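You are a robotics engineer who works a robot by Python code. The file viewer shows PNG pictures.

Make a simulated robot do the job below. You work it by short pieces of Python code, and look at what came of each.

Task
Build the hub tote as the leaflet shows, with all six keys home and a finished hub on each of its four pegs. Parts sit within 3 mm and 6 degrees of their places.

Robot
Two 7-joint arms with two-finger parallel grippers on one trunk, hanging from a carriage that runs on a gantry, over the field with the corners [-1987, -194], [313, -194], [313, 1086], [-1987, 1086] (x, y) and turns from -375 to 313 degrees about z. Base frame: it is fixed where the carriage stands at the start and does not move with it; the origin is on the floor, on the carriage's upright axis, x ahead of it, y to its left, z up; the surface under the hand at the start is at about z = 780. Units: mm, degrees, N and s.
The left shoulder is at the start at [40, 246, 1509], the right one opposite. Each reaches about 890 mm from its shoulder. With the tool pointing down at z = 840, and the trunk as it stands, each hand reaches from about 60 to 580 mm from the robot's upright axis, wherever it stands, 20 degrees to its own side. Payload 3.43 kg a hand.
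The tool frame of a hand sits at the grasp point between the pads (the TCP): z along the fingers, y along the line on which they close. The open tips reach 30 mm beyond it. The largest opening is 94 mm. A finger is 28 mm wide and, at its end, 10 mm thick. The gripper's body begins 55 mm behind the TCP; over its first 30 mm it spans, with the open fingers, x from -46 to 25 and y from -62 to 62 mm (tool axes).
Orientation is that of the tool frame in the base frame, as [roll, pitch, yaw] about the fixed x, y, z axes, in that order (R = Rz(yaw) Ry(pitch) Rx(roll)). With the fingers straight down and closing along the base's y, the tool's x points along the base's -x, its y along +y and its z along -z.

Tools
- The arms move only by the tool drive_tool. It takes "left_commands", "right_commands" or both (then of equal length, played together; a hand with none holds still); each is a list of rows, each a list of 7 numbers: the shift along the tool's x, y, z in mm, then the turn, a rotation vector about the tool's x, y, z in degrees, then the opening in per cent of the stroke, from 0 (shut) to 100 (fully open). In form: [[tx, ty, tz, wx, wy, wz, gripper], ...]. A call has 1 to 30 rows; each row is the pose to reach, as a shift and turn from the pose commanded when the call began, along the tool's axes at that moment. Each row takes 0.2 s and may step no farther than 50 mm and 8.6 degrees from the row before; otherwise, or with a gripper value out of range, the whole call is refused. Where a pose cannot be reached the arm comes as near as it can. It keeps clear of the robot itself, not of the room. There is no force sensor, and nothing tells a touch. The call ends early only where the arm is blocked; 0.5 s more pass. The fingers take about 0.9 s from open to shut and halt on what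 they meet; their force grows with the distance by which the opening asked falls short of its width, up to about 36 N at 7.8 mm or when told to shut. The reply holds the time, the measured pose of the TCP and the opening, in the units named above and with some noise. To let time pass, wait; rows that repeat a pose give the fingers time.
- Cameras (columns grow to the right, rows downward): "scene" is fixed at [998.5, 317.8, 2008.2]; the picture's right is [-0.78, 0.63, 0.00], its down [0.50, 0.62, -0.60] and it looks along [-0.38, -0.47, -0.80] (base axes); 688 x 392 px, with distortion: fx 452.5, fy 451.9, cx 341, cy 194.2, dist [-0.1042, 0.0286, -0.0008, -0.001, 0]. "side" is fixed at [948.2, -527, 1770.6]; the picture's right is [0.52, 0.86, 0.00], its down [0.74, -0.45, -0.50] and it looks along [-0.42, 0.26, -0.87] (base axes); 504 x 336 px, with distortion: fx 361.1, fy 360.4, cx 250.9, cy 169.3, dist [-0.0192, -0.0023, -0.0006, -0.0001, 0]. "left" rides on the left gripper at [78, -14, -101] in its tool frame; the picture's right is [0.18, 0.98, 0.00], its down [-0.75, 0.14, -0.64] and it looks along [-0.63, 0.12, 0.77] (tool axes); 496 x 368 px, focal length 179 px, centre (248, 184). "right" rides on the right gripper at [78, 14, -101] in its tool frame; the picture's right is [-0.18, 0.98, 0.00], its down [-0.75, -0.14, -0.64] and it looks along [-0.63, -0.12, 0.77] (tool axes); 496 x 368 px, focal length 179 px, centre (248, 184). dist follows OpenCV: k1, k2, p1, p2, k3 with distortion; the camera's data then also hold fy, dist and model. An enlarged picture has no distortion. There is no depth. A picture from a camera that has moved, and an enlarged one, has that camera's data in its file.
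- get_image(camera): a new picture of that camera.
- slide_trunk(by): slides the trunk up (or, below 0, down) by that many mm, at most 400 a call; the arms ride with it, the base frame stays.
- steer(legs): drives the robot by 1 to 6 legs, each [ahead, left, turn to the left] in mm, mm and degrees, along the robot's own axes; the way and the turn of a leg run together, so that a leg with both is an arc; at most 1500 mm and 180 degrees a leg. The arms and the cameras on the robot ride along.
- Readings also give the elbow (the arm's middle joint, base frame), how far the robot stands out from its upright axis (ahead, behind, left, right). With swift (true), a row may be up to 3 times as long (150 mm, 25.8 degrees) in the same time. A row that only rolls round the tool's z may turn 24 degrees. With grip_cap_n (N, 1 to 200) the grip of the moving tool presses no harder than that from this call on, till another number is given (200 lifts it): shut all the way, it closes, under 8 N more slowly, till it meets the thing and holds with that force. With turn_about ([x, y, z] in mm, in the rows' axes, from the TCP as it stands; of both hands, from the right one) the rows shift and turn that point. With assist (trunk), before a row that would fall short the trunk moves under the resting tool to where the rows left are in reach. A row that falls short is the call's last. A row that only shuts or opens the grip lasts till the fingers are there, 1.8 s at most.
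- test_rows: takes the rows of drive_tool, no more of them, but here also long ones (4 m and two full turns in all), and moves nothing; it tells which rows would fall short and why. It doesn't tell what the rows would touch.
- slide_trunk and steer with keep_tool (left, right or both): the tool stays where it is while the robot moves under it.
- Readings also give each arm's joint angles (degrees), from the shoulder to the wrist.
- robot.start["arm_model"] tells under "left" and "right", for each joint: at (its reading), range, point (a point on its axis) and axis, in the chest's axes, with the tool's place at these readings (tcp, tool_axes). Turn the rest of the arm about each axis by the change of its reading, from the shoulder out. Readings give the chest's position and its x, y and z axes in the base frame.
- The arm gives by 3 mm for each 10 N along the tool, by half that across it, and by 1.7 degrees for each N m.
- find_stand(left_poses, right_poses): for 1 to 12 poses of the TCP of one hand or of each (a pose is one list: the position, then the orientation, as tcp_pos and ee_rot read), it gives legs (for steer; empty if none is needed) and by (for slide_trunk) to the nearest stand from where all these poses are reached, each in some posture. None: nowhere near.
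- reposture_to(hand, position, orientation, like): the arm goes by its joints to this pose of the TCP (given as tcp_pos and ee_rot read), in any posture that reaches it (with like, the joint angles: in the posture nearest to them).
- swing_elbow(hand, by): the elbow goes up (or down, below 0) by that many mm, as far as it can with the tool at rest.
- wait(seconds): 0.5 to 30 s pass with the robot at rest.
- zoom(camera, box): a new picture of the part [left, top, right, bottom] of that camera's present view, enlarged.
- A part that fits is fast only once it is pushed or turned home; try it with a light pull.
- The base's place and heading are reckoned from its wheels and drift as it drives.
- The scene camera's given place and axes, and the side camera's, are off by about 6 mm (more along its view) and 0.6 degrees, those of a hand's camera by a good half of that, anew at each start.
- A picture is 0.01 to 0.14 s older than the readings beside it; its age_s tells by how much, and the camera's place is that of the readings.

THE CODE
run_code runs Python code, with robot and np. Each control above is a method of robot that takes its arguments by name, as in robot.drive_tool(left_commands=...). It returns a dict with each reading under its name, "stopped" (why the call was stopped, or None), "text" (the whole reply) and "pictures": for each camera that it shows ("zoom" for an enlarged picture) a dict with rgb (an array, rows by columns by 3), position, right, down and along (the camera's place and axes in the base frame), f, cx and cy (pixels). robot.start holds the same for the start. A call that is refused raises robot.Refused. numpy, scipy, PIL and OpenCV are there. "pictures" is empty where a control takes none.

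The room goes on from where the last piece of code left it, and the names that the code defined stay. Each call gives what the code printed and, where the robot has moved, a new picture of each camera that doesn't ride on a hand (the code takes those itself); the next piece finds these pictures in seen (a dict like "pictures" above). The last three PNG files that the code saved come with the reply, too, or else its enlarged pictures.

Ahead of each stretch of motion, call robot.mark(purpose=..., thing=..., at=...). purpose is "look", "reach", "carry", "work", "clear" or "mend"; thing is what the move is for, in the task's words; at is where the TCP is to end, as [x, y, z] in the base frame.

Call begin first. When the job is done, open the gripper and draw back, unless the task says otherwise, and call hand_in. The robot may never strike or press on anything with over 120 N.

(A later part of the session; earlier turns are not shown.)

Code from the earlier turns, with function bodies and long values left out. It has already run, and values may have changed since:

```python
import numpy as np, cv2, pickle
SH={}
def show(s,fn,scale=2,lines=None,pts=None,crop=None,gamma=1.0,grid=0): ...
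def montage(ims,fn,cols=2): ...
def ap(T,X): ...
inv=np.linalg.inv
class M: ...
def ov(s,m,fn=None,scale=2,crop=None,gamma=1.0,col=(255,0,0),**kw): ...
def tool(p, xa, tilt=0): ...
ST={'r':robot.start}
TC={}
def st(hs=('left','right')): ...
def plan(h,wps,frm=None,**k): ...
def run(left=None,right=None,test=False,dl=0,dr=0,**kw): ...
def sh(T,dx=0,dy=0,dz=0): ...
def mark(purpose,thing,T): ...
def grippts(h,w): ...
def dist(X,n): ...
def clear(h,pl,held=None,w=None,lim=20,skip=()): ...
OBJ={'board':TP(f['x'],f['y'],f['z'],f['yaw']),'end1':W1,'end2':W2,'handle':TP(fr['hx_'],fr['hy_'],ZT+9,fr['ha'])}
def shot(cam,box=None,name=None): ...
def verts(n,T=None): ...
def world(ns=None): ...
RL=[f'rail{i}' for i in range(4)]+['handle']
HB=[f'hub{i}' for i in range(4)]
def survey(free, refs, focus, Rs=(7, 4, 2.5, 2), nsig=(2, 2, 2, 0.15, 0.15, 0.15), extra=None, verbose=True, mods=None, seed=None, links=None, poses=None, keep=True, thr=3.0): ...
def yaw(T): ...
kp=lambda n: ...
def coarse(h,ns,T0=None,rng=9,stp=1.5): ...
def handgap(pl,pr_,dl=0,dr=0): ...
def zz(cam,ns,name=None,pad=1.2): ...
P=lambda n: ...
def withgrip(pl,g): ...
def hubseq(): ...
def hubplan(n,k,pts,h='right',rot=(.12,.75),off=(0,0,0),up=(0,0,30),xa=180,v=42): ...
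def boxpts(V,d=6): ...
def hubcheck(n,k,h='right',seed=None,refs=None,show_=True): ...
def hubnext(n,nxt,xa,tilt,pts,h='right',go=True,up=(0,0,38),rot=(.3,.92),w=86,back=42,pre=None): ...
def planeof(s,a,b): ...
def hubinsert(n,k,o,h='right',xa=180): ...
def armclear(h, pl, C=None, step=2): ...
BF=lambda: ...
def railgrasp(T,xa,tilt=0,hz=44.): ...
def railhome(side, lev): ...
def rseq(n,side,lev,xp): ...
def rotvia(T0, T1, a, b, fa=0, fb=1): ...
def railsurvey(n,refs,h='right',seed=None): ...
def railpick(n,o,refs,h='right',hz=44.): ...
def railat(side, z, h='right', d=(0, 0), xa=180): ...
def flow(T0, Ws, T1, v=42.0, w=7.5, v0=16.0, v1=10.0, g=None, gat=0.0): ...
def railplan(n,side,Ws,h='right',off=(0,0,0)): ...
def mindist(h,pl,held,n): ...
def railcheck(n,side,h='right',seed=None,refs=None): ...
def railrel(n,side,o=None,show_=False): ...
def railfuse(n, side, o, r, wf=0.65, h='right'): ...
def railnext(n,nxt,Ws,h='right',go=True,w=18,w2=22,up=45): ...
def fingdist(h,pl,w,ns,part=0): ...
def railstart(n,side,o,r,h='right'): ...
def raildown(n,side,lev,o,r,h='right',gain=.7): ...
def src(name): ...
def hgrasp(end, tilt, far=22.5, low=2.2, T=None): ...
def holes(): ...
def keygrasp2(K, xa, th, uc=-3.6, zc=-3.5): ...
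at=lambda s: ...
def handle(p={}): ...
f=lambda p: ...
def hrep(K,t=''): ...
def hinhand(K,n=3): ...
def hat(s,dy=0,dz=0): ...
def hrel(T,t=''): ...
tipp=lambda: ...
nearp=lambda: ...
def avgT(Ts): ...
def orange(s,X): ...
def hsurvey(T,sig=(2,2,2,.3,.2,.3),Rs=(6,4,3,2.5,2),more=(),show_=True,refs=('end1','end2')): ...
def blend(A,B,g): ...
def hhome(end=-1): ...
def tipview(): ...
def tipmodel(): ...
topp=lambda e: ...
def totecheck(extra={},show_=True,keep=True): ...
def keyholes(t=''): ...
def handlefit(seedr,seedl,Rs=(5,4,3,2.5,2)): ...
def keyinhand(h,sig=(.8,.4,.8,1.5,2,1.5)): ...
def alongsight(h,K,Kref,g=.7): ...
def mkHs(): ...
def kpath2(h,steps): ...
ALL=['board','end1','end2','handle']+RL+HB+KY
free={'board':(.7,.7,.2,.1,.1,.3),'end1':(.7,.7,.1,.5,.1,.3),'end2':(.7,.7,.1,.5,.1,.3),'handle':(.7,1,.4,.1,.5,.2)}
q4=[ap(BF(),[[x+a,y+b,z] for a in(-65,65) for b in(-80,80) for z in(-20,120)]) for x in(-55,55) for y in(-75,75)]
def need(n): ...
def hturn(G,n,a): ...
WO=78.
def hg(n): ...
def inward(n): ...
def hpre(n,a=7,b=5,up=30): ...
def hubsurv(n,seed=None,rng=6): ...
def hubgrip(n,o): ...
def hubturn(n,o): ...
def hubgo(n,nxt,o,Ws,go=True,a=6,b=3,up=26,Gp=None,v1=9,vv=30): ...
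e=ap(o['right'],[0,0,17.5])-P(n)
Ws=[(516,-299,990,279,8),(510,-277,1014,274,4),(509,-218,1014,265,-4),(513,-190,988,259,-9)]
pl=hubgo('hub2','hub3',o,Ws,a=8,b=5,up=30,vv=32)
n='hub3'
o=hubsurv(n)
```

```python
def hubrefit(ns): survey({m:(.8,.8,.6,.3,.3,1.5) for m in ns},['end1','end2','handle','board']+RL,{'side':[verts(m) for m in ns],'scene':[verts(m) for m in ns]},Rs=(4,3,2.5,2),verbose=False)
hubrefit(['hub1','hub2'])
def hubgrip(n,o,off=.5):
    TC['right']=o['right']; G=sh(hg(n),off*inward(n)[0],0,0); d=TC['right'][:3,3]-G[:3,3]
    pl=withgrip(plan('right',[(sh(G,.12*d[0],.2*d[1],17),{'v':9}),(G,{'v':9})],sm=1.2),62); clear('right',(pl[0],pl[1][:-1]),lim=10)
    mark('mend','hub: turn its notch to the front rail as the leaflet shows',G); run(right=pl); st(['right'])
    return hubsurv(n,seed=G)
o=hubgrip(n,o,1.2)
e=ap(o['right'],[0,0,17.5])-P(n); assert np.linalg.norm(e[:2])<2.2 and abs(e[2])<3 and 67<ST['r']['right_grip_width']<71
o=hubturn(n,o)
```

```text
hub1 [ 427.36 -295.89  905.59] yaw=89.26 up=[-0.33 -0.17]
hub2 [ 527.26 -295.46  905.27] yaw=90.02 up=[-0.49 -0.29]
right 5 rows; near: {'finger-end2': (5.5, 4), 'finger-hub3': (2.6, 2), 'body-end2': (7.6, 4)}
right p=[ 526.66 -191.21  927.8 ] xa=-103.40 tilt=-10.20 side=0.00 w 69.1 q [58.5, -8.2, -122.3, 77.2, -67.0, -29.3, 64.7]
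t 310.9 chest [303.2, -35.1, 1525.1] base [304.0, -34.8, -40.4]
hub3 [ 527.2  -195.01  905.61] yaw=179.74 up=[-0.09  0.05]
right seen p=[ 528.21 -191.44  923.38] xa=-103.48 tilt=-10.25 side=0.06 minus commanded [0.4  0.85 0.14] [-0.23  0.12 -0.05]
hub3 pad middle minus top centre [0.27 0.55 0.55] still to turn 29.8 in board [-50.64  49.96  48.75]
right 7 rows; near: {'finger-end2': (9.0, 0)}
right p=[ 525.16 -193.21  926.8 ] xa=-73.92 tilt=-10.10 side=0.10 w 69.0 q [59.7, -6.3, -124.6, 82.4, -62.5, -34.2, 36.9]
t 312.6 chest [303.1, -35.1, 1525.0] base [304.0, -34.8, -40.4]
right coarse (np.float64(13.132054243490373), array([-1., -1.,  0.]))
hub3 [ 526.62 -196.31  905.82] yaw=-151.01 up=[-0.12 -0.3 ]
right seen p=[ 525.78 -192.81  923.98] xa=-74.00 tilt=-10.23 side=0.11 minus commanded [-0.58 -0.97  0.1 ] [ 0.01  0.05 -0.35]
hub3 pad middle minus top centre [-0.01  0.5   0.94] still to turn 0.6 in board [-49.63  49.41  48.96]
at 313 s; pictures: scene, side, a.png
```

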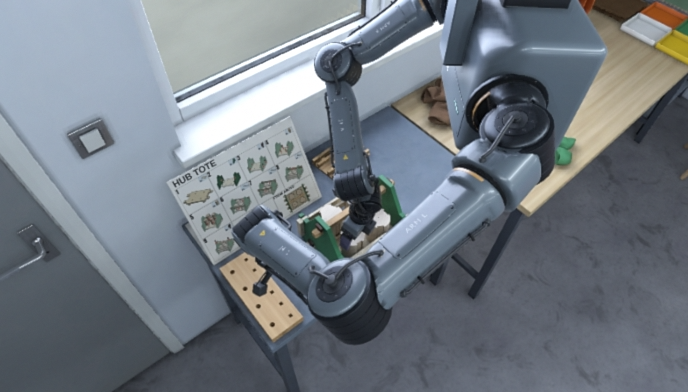

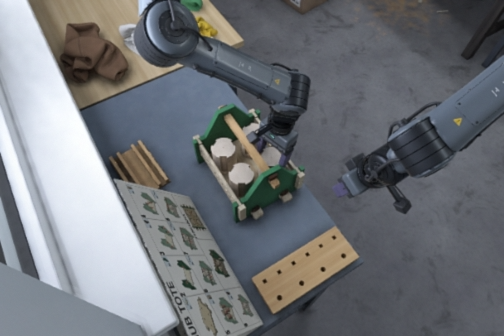

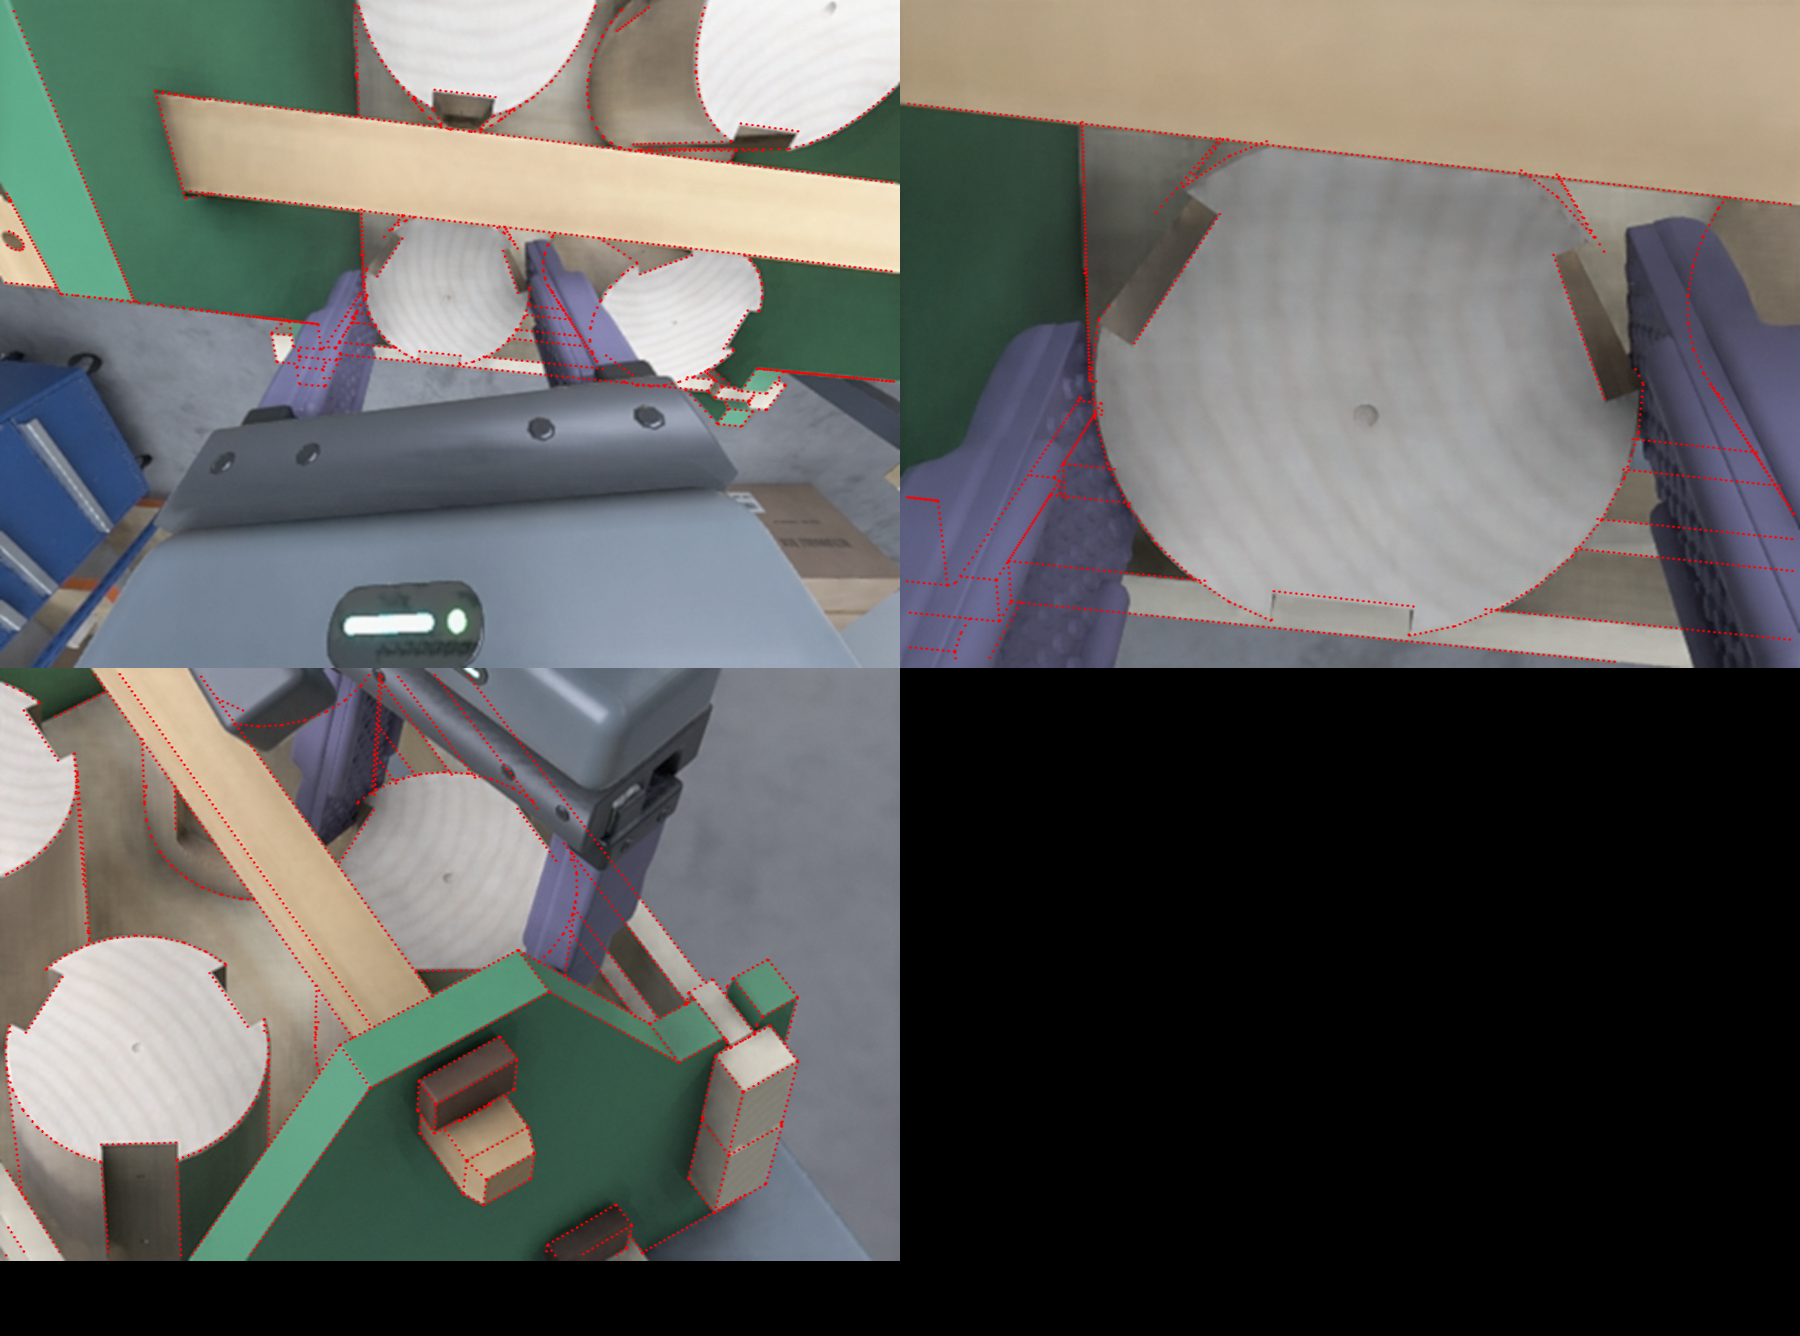

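```python
pl=hubgo('hub3','hub0',o,[(504,-189,961,278,-10),(463,-188,958,262,-10)])
hubrefit(['hub3']); n='hub0'; o=hubsurv(n)
```

```text
right 8 rows; near: {'finger-end2': (7.9, 0), 'finger-handle': (14.5, 1), 'finger-hub0': (11.9, 1), 'finger-hub3': (4.2, 1), 'finger-end1': (14.4, 7)}
forearm surface to {'end1': (86, 0), 'end2': (77, 0)} end q [  58.   -0. -124.   97.  -73.  -38.   82.]
test 8 rows: every row is in reach
right p=[ 431.86 -189.1   950.9 ] xa=-107.07 tilt=-9.90 side=-0.19 w 78.2 q [57.1, 0.5, -122.6, 97.6, -73.7, -39.1, 81.4]
t 315.4 chest [303.1, -35.1, 1524.8] base [304.0, -34.8, -40.4]
hub3 [ 526.58 -196.18  905.63] yaw=-150.96 up=[-0.03 -0.21]
right coarse (np.float64(12.982586789791094), array([ 0. ,  0. , -1.5]))
hub0 [ 427.4  -194.84  905.31] yaw=59.64 up=[-0.06 -0.03]
right seen p=[ 433.8  -188.67  947.94] xa=-107.13 tilt=-9.80 side=-0.11 minus commanded [-0.51  0.26 -1.17] [ 0.15 -0.17  0.3 ]
hub0 pad middle minus top centre [ 5.56  3.31 25.39] still to turn 29.9 in board [-50.12 -49.87  48.49]
at 315 s; pictures: scene, side, a.png
```

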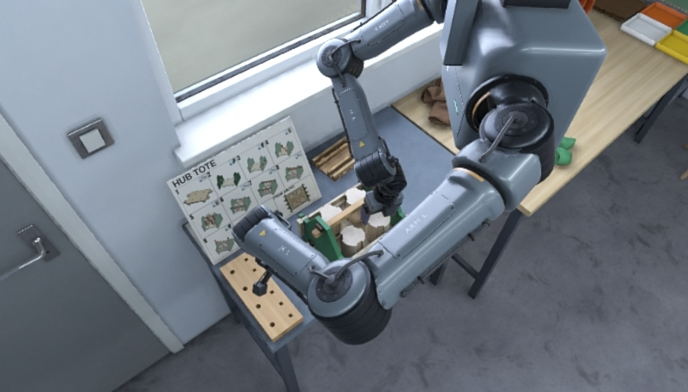

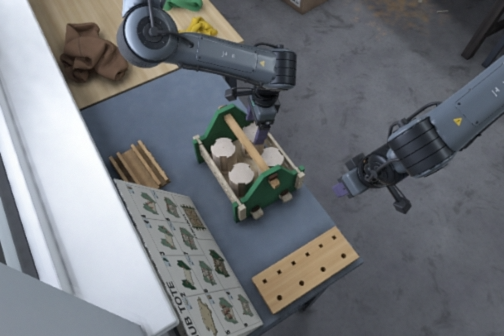

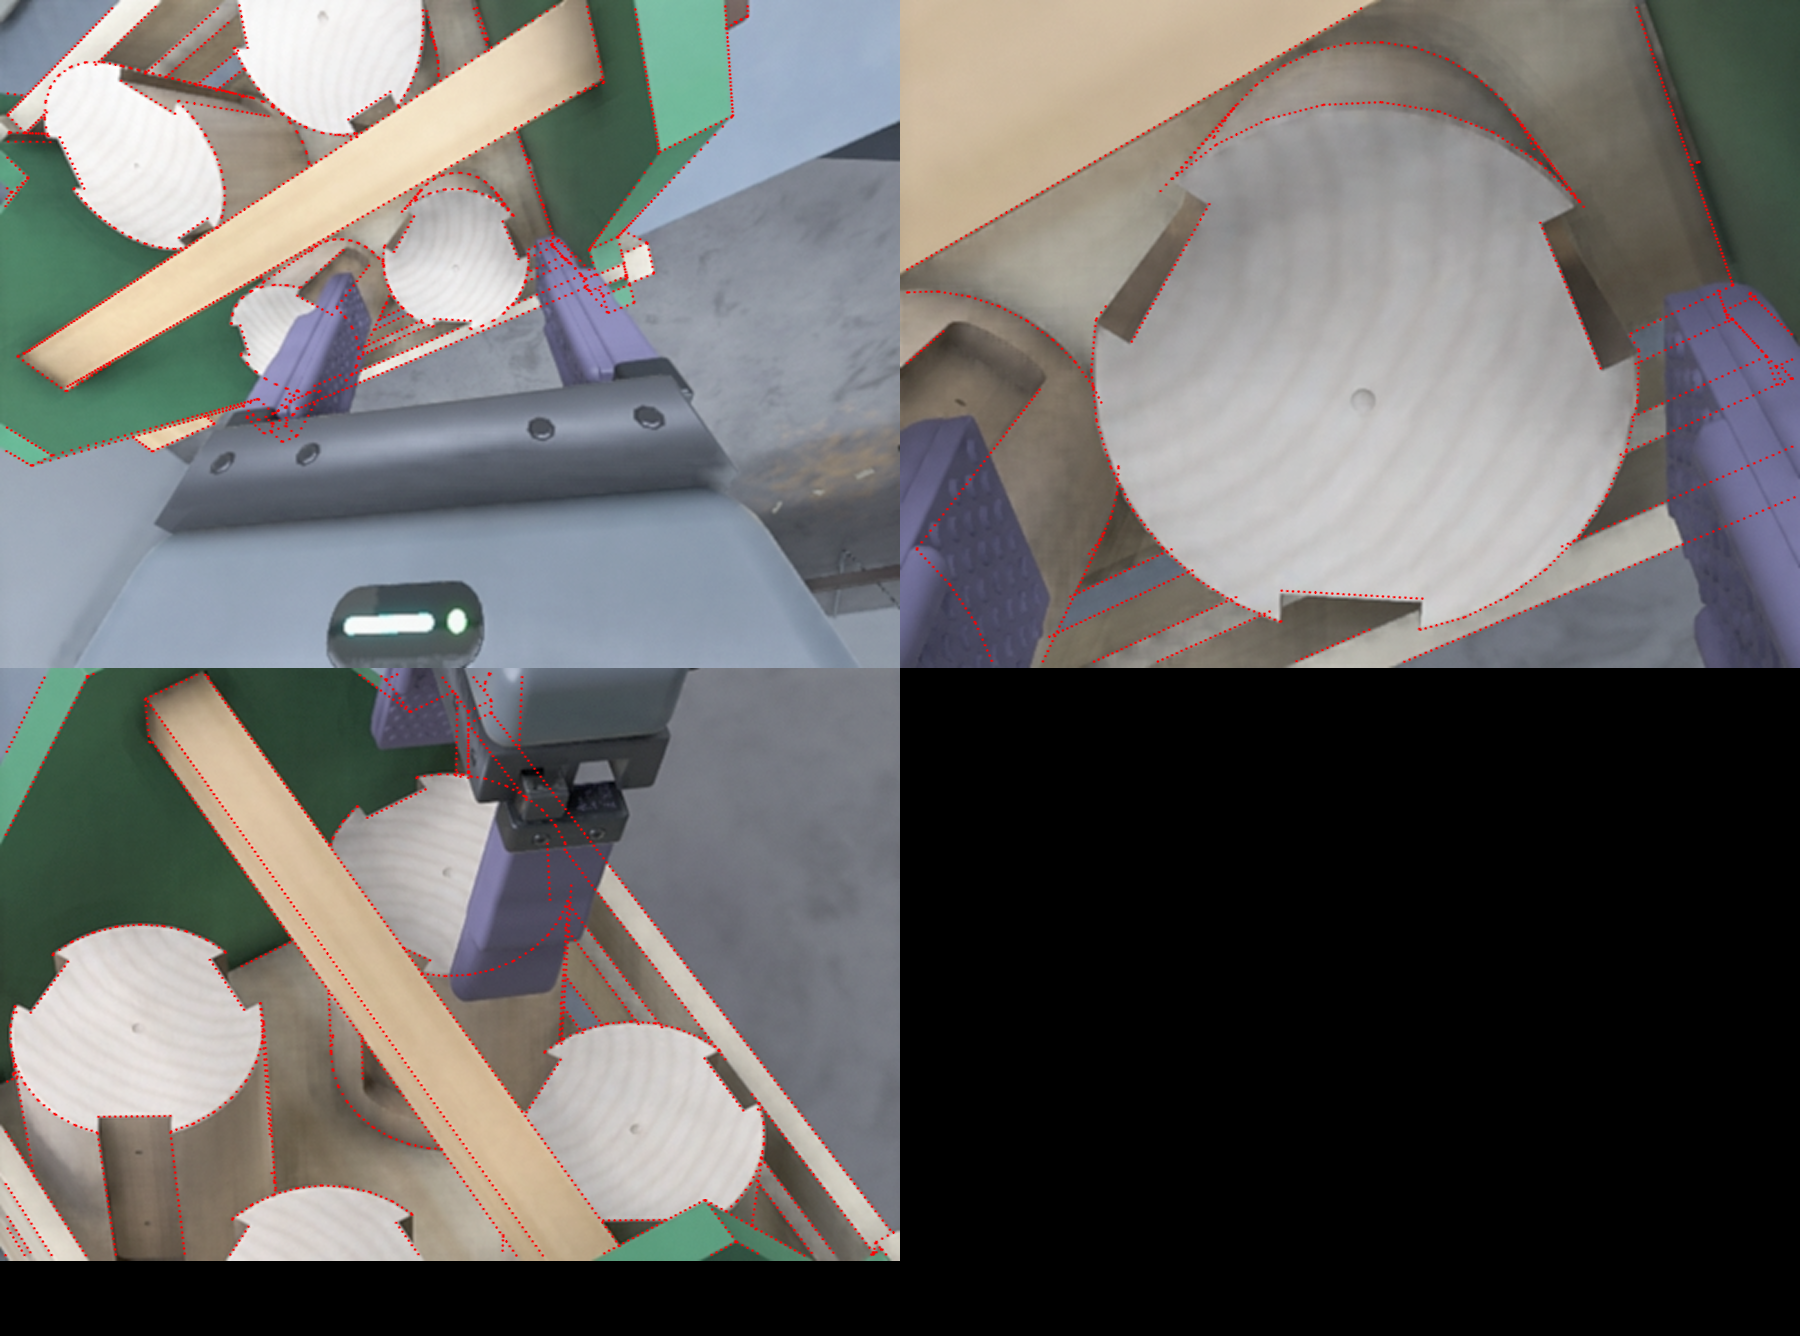

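```python
o=hubgrip(n,o,.5)
e=ap(o['right'],[0,0,17.5])-P(n); assert np.linalg.norm(e[:2])<2.2 and abs(e[2])<3 and 67<ST['r']['right_grip_width']<71
o=hubturn(n,o)
RE=tool([440,-215,1085],277,0); Ws=[(436,-190,985,281,-8),(440,-197,1035,279,-4)]
pl=hubgo('hub0',None,o,Ws,go=False,Gp=RE,v1=14,vv=34)
```

```text
right 5 rows; near: {'finger-hub0': (3.7, 2), 'finger-hub3': (9.8, 0), 'finger-end1': (9.0, 4)}
right p=[ 426.96 -193.6   926.6 ] xa=-107.62 tilt=-9.90 side=0.10 w 69.1 q [55.1, 1.1, -124.2, 93.9, -69.6, -39.9, 77.5]
t 317.7 chest [303.0, -35.2, 1524.8] base [304.0, -34.8, -40.4]
hub0 [ 427.83 -195.54  905.36] yaw=58.27 up=[-0.02 -0.16]
right seen p=[ 428.81 -192.71  924.13] xa=-107.65 tilt=-9.99 side=0.07 minus commanded [ 0.   -0.77  1.09] [ 0.03  0.07 -0.22]
hub0 pad middle minus top centre [ 0.04 -0.06  1.53] still to turn 31.3 in board [-49.53 -49.46  48.55]
right 7 rows; near: {}
right p=[ 424.56 -192.    926.4 ] xa=-76.09 tilt=-10.30 side=-0.10 w 69.1 q [56.6, 0.9, -128.6, 97.2, -64.5, -45.1, 48.0]
t 319.6 chest [303.8, -35.9, 1525.6] base [304.0, -34.8, -40.4]
right coarse (np.float64(12.594302037741583), array([0., 0., 0.]))
hub0 [ 427.66 -195.6   905.83] yaw=91.52 up=[ 0.29 -0.34]
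right seen p=[ 426.81 -191.87  924.17] xa=-76.12 tilt=-10.20 side=-0.02 minus commanded [-0.06  0.4  -0.46] [-0.18 -0.14  0.23]
hub0 pad middle minus top centre [-0.1   0.73  1.12] still to turn -2.0 in board [-49.61 -49.88  49.01]
right 8 rows; near: {'finger-end1': (6.8, 0), 'finger-hub0': (4.3, 0), 'finger-hub3': (12.3, 1), 'body-end1': (9.3, 0), 'finger-handle': (15.2, 1)}
forearm surface to {'end1': (77, 0)} end q [  79.    9. -119.  124.  -70.  -26.   66.]
test 8 rows: every row is in reach
at 320 s; pictures: scene, side, a.png
```

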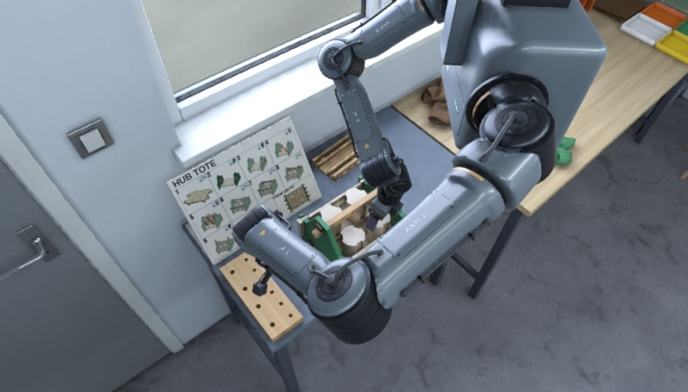

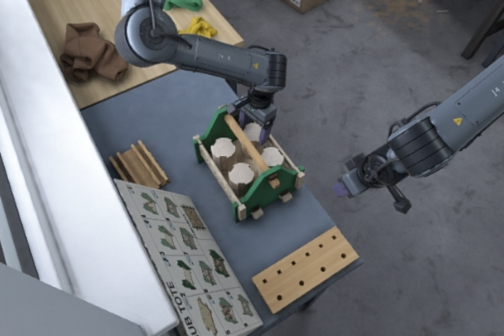

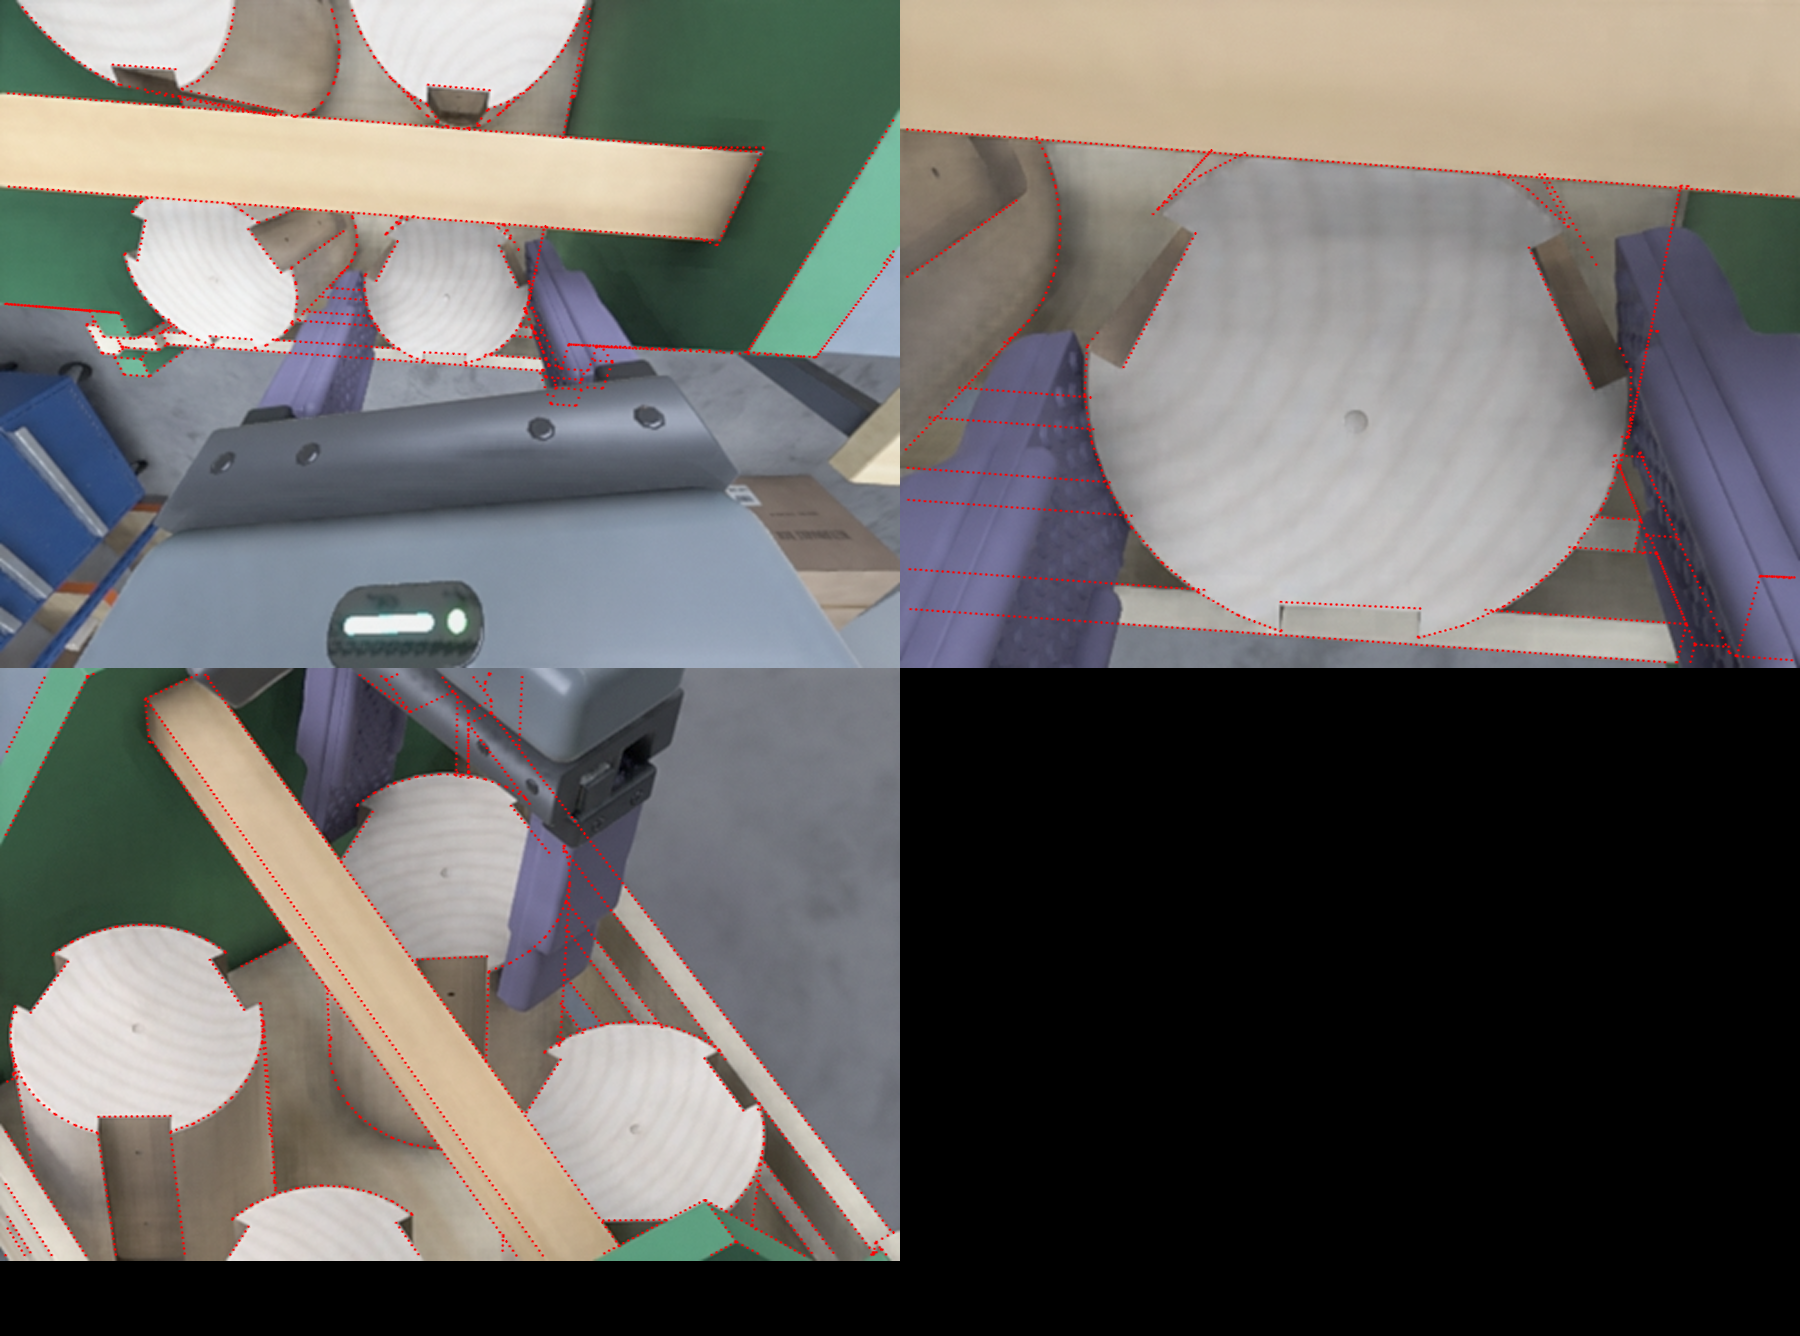

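```python
RE=tool([425,-212,1105],277,0); Ws=[(436,-190,985,281,-8),(437,-196,1040,279,-4)]
pl=hubgo('hub0',None,o,Ws,Gp=RE,v1=14,vv=34); st()
sdr=coarse('right',['end1','end2','handle']+RL+HB,rng=6)
o=survey(free,['holder'],{'side':[topp('end2'),topp('end1')]+q4,'scene':[topp('end2'),topp('end1')]+q4,'right':[None,np.r_[verts('end1'),verts('end2')]],'left':[None,verts('end2'),kp('key3')]},nsig=(1.5,1.5,1.5,.2,.2,.3),Rs=(5,3,2.5,2),seed={'right':sdr,'left':TC['left']},verbose=False)
B=inv(OBJ['board']); print()
for n in ALL[1:]:
    d=B@OBJ[n]; c=ap(d,[0,0,{'end':100,'rai':18}.get(n[:3],0)]); print('%-7s across %7.2f along %8.2f z %7.2f  yaw %7.2f lean %.2f'%(n,*c,yaw(d),np.degrees(np.arccos(min(d[2,2],1)))),'spin error %.1f'%need(n) if n in HB else '')
vs=o['views']; ss=(zz('side',ALL),zz('scene',ALL),vs[13],vs[15])
montage([show(s,None,900/s['rgb'].shape[1],gamma=.75) for s in ss],'a.png')
montage([ov(s,world(),None,900/s['rgb'].shape[1],gamma=.75) for s in ss],'b.png')
montage([show(SH['side0'],None,1.7),show(shot('side'),None,1.7)],'c.png')
```

```text
right 8 rows; near: {'finger-end1': (6.8, 0), 'finger-hub0': (4.3, 0), 'finger-hub3': (11.8, 1), 'body-end1': (9.3, 0), 'finger-handle': (15.6, 1)}
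forearm surface to {'end1': (78, 0)} end q [  82.    9. -119.  129.  -71.  -25.   71.]
test 8 rows: every row is in reach
right p=[ 423.06 -211.7  1107.2 ] xa=-82.70 tilt=-0.00 side=0.10 w 78.1 q [82.7, 9.0, -118.8, 130.5, -71.0, -24.6, 71.5]
t 322.4 chest [303.2, -34.4, 1522.2] base [304.0, -34.8, -40.4]
left p=[ 744.27 -134.82 1042.1 ] xa=0.25 tilt=17.20 side=0.18 w 35.9 q [68.9, 42.9, -100.7, 92.8, -65.6, 0.7, -1.5]
right p=[ 423.06 -211.7  1107.2 ] xa=-82.70 tilt=-0.00 side=0.10 w 78.1 q [82.7, 9.0, -118.8, 130.5, -71.0, -24.6, 71.5]
t 322.4 chest [303.2, -34.4, 1522.2] base [304.0, -34.8, -40.4]
right coarse (np.float64(12.973434243041682), array([0. , 1.5, 0. ]))
board [ 477.11 -245.05  810.72] yaw=-90.58 up=[-0.05 -0.08]
end1 [ 358.32 -244.89  776.97] yaw=89.54 up=[0.05 0.01]
end2 [ 594.53 -245.89  776.91] yaw=89.65 up=[-0.08  0.01]
handle [ 477.23 -245.57  946.15] yaw=-90.40 up=[ 0.04 -0.28]
rail0 [ 475.7  -341.99  817.56] yaw=-90.47 up=[0.03 2.1 ]
rail1 [ 477.43 -149.13  816.96] yaw=-90.33 up=[-0.   -0.14]
rail2 [ 476.73 -148.54  852.79] yaw=-90.30 up=[ 0.03 -0.88]
rail3 [ 475.7  -341.84  852.88] yaw=-90.25 up=[ 0.04 -0.43]
hub0 [ 427.41 -195.15  905.63] yaw=91.54 up=[0.16 0.01]
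hub1 [ 427.28 -295.96  905.4 ] yaw=88.86 up=[-0.31 -0.42]
hub2 [ 527.52 -295.61  905.44] yaw=90.03 up=[-0.24 -0.29]
hub3 [ 526.57 -196.22  905.5 ] yaw=-150.66 up=[-0.03 -0.09]
key0 [ 346.46 -293.95  826.38] yaw=179.67 up=[-0.59 -0.38]
key1 [ 346.99 -193.99  826.71] yaw=-179.97 up=[-0.46 -0.17]
key2 [ 347.53 -244.72  971.  ] yaw=178.54 up=[-2.1  -0.52]
key3 [ 606.63 -246.91  970.77] yaw=-0.22 up=[-1.42 -0.82]
key4 [ 606.36 -296.83  826.4 ] yaw=-0.45 up=[ 0.22 -0.29]
key5 [ 607.06 -196.51  826.4 ] yaw=1.31 up=[ 0.2  -0.55]
right seen p=[ 423.73 -212.03 1104.74] xa=-82.81 tilt=0.03 side=-0.10 minus commanded [-1.27 -0.03 -0.26] [ 0.04 -0.09  0.19]
left seen p=[ 746.42 -134.13 1039.82] xa=0.27 tilt=17.24 side=0.14 minus commanded [0.01 0.36 0.14] [ 0.02  0.   -0.  ]

end1    across    0.92 along  -118.65 z   66.35  yaw -179.89 lean 0.13 
end2    across   -0.44 along   117.35 z   66.09  yaw -179.78 lean 0.10 
handle  across    0.32 along     0.25 z  135.42  yaw    0.17 lean 0.21 
rail0   across   96.26 along    -0.41 z   24.97  yaw    0.11 lean 2.18 
rail1   across  -95.91 along    -0.61 z   24.10  yaw    0.25 lean 0.07 
rail2   across  -96.32 along    -1.29 z   59.92  yaw    0.28 lean 0.80 
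rail3   across   96.84 along    -0.36 z   60.30  yaw    0.32 lean 0.35 
handle  across    0.32 along     0.25 z  135.42  yaw    0.17 lean 0.21 
hub0    across  -49.55 along   -50.11 z   94.87  yaw -177.88 lean 0.23 spin error -2.0
hub1    across   51.26 along   -49.23 z   94.79  yaw  179.44 lean 0.43 spin error 0.7
hub2    across   49.90 along    51.00 z   94.75  yaw -179.39 lean 0.29 spin error -0.5
hub3    across  -49.47 along    49.05 z   94.66  yaw  -60.08 lean 0.02 spin error 0.2
key0    across   50.18 along  -130.14 z   15.84  yaw  -89.75 lean 0.62 
key1    across  -49.78 along  -130.61 z   16.02  yaw  -89.40 lean 0.42 
key2    across    0.73 along  -129.43 z  160.39  yaw  -90.88 lean 2.09 
key3    across    0.32 along   129.67 z  159.93  yaw   90.35 lean 1.56 
key4    across   50.45 along   129.78 z   15.64  yaw   90.12 lean 0.34 
key5    across  -49.86 along   129.47 z   15.49  yaw   91.89 lean 0.53
at 322 s; pictures: scene, side, a.png, b.png, c.png
```

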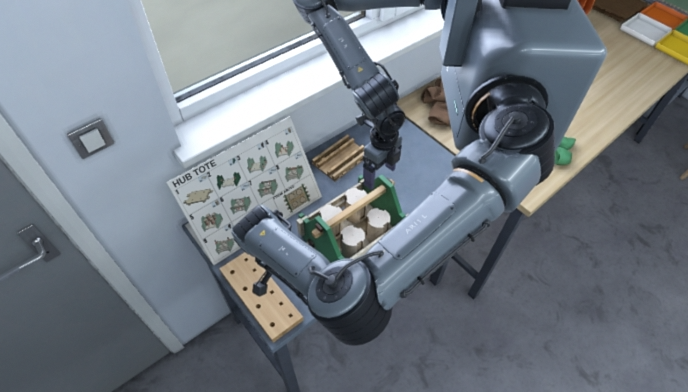

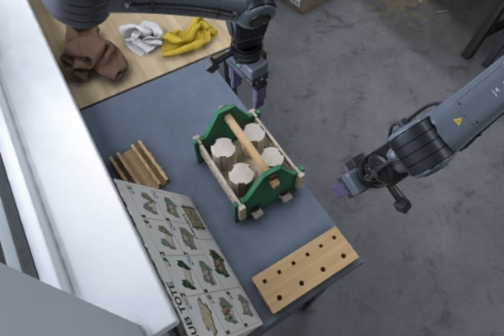

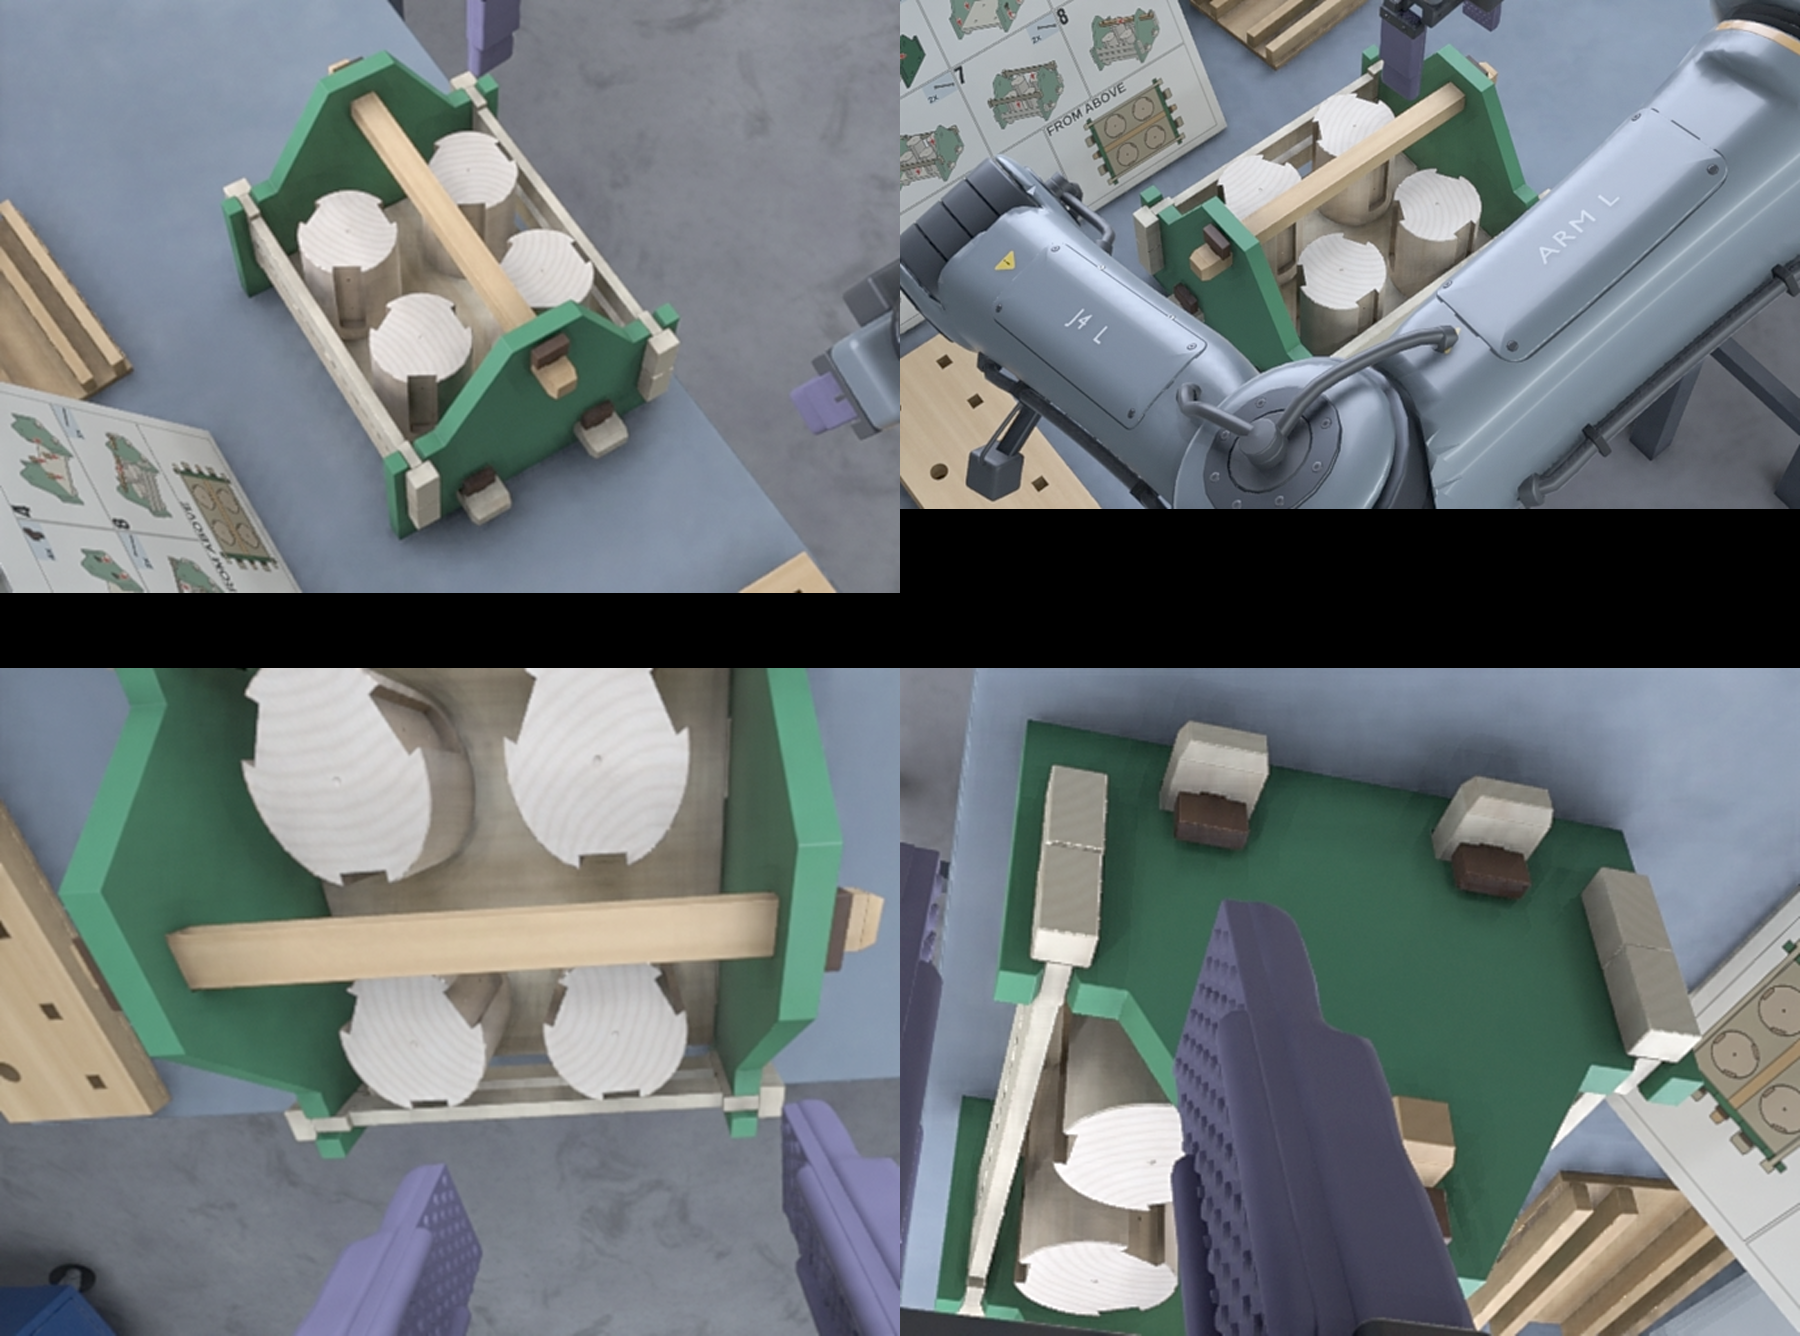

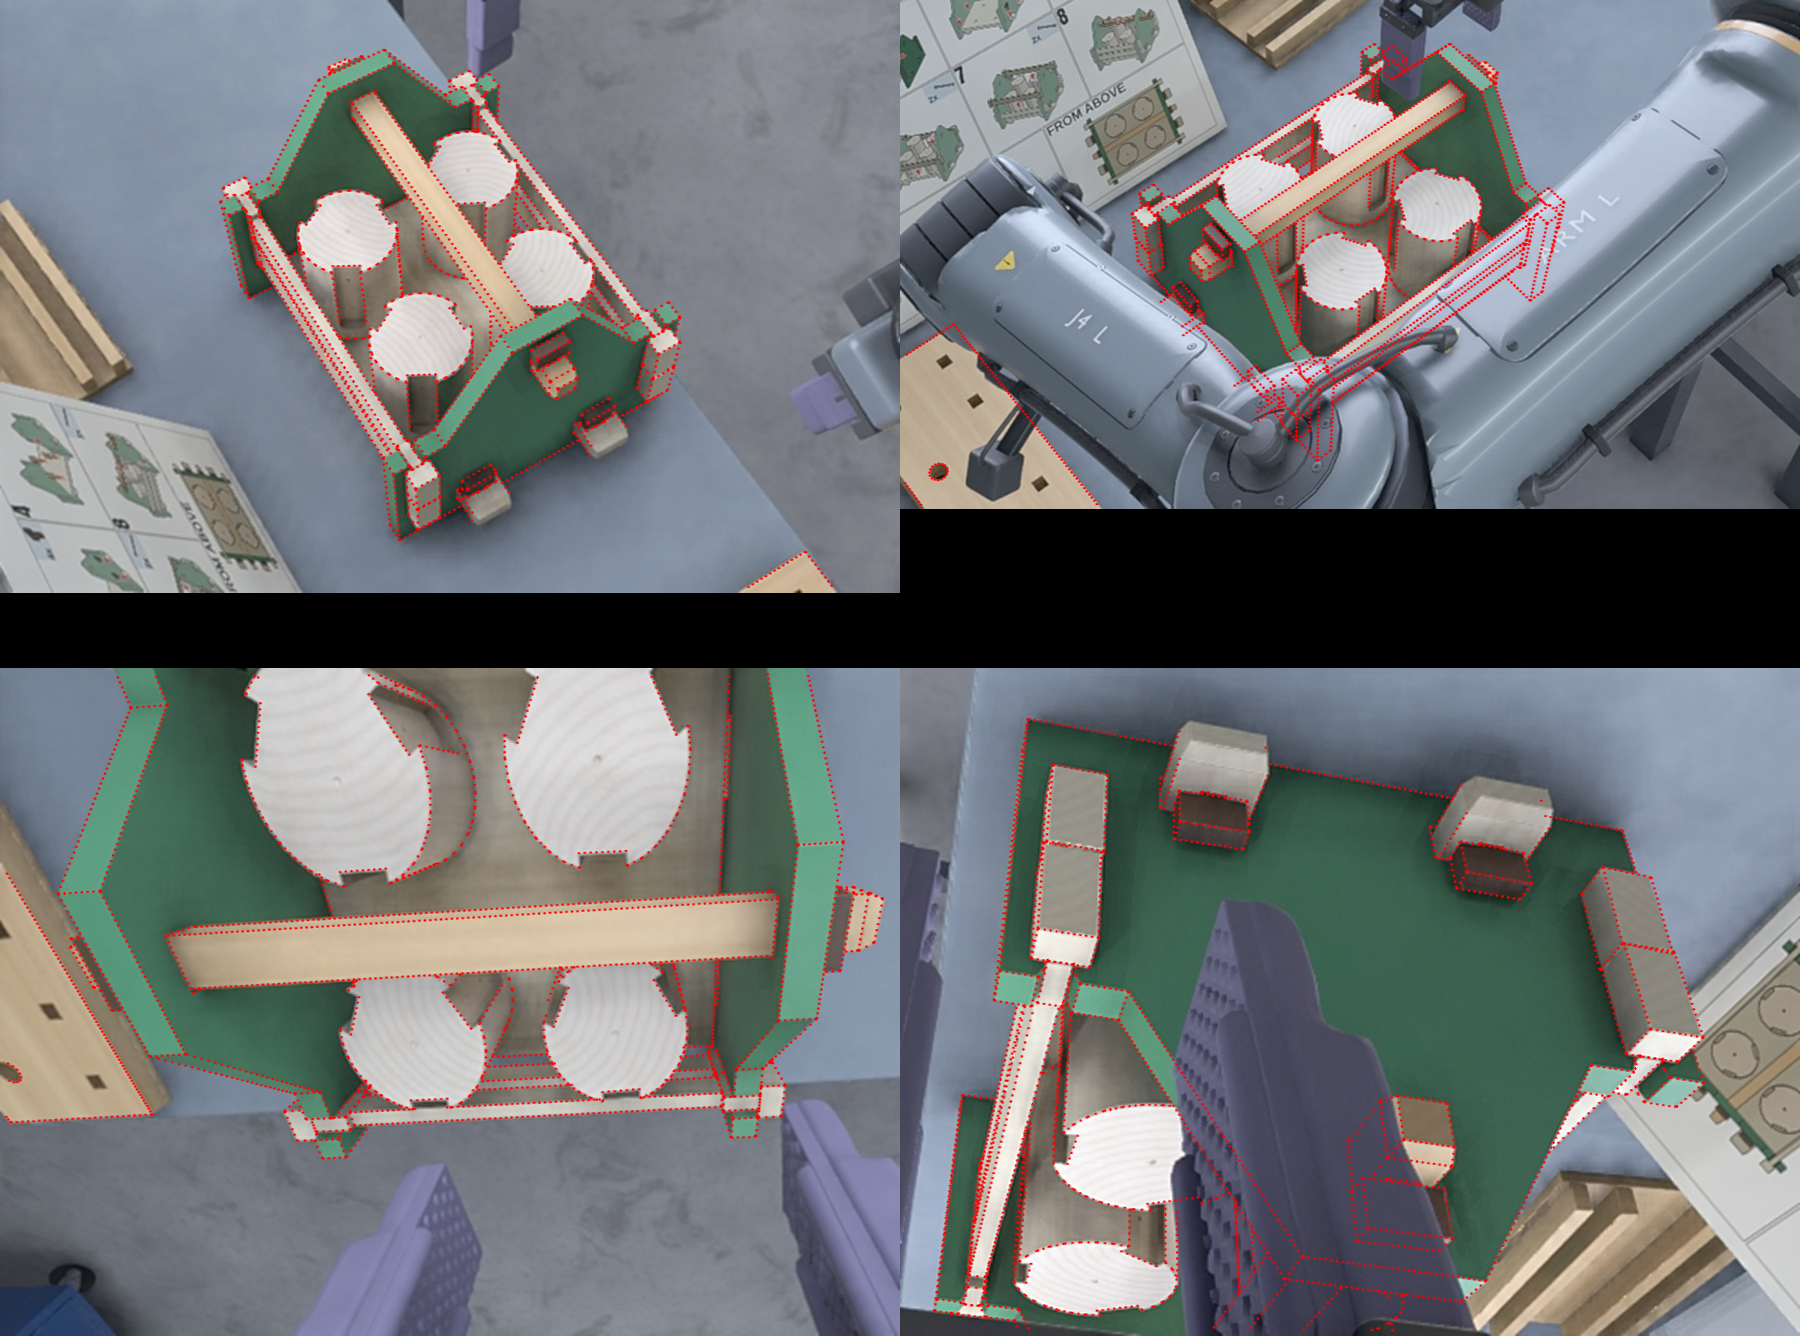

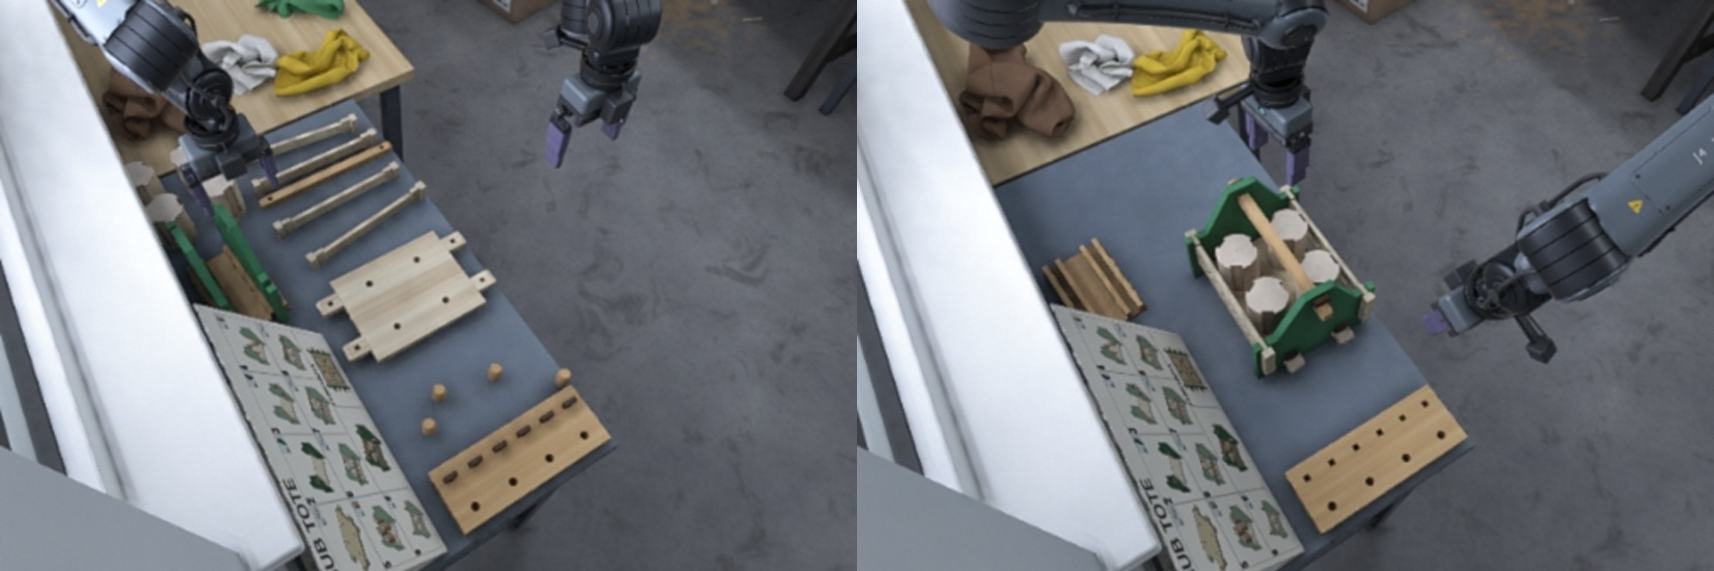

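Request:
hand_in()

```text
Handed in.
```

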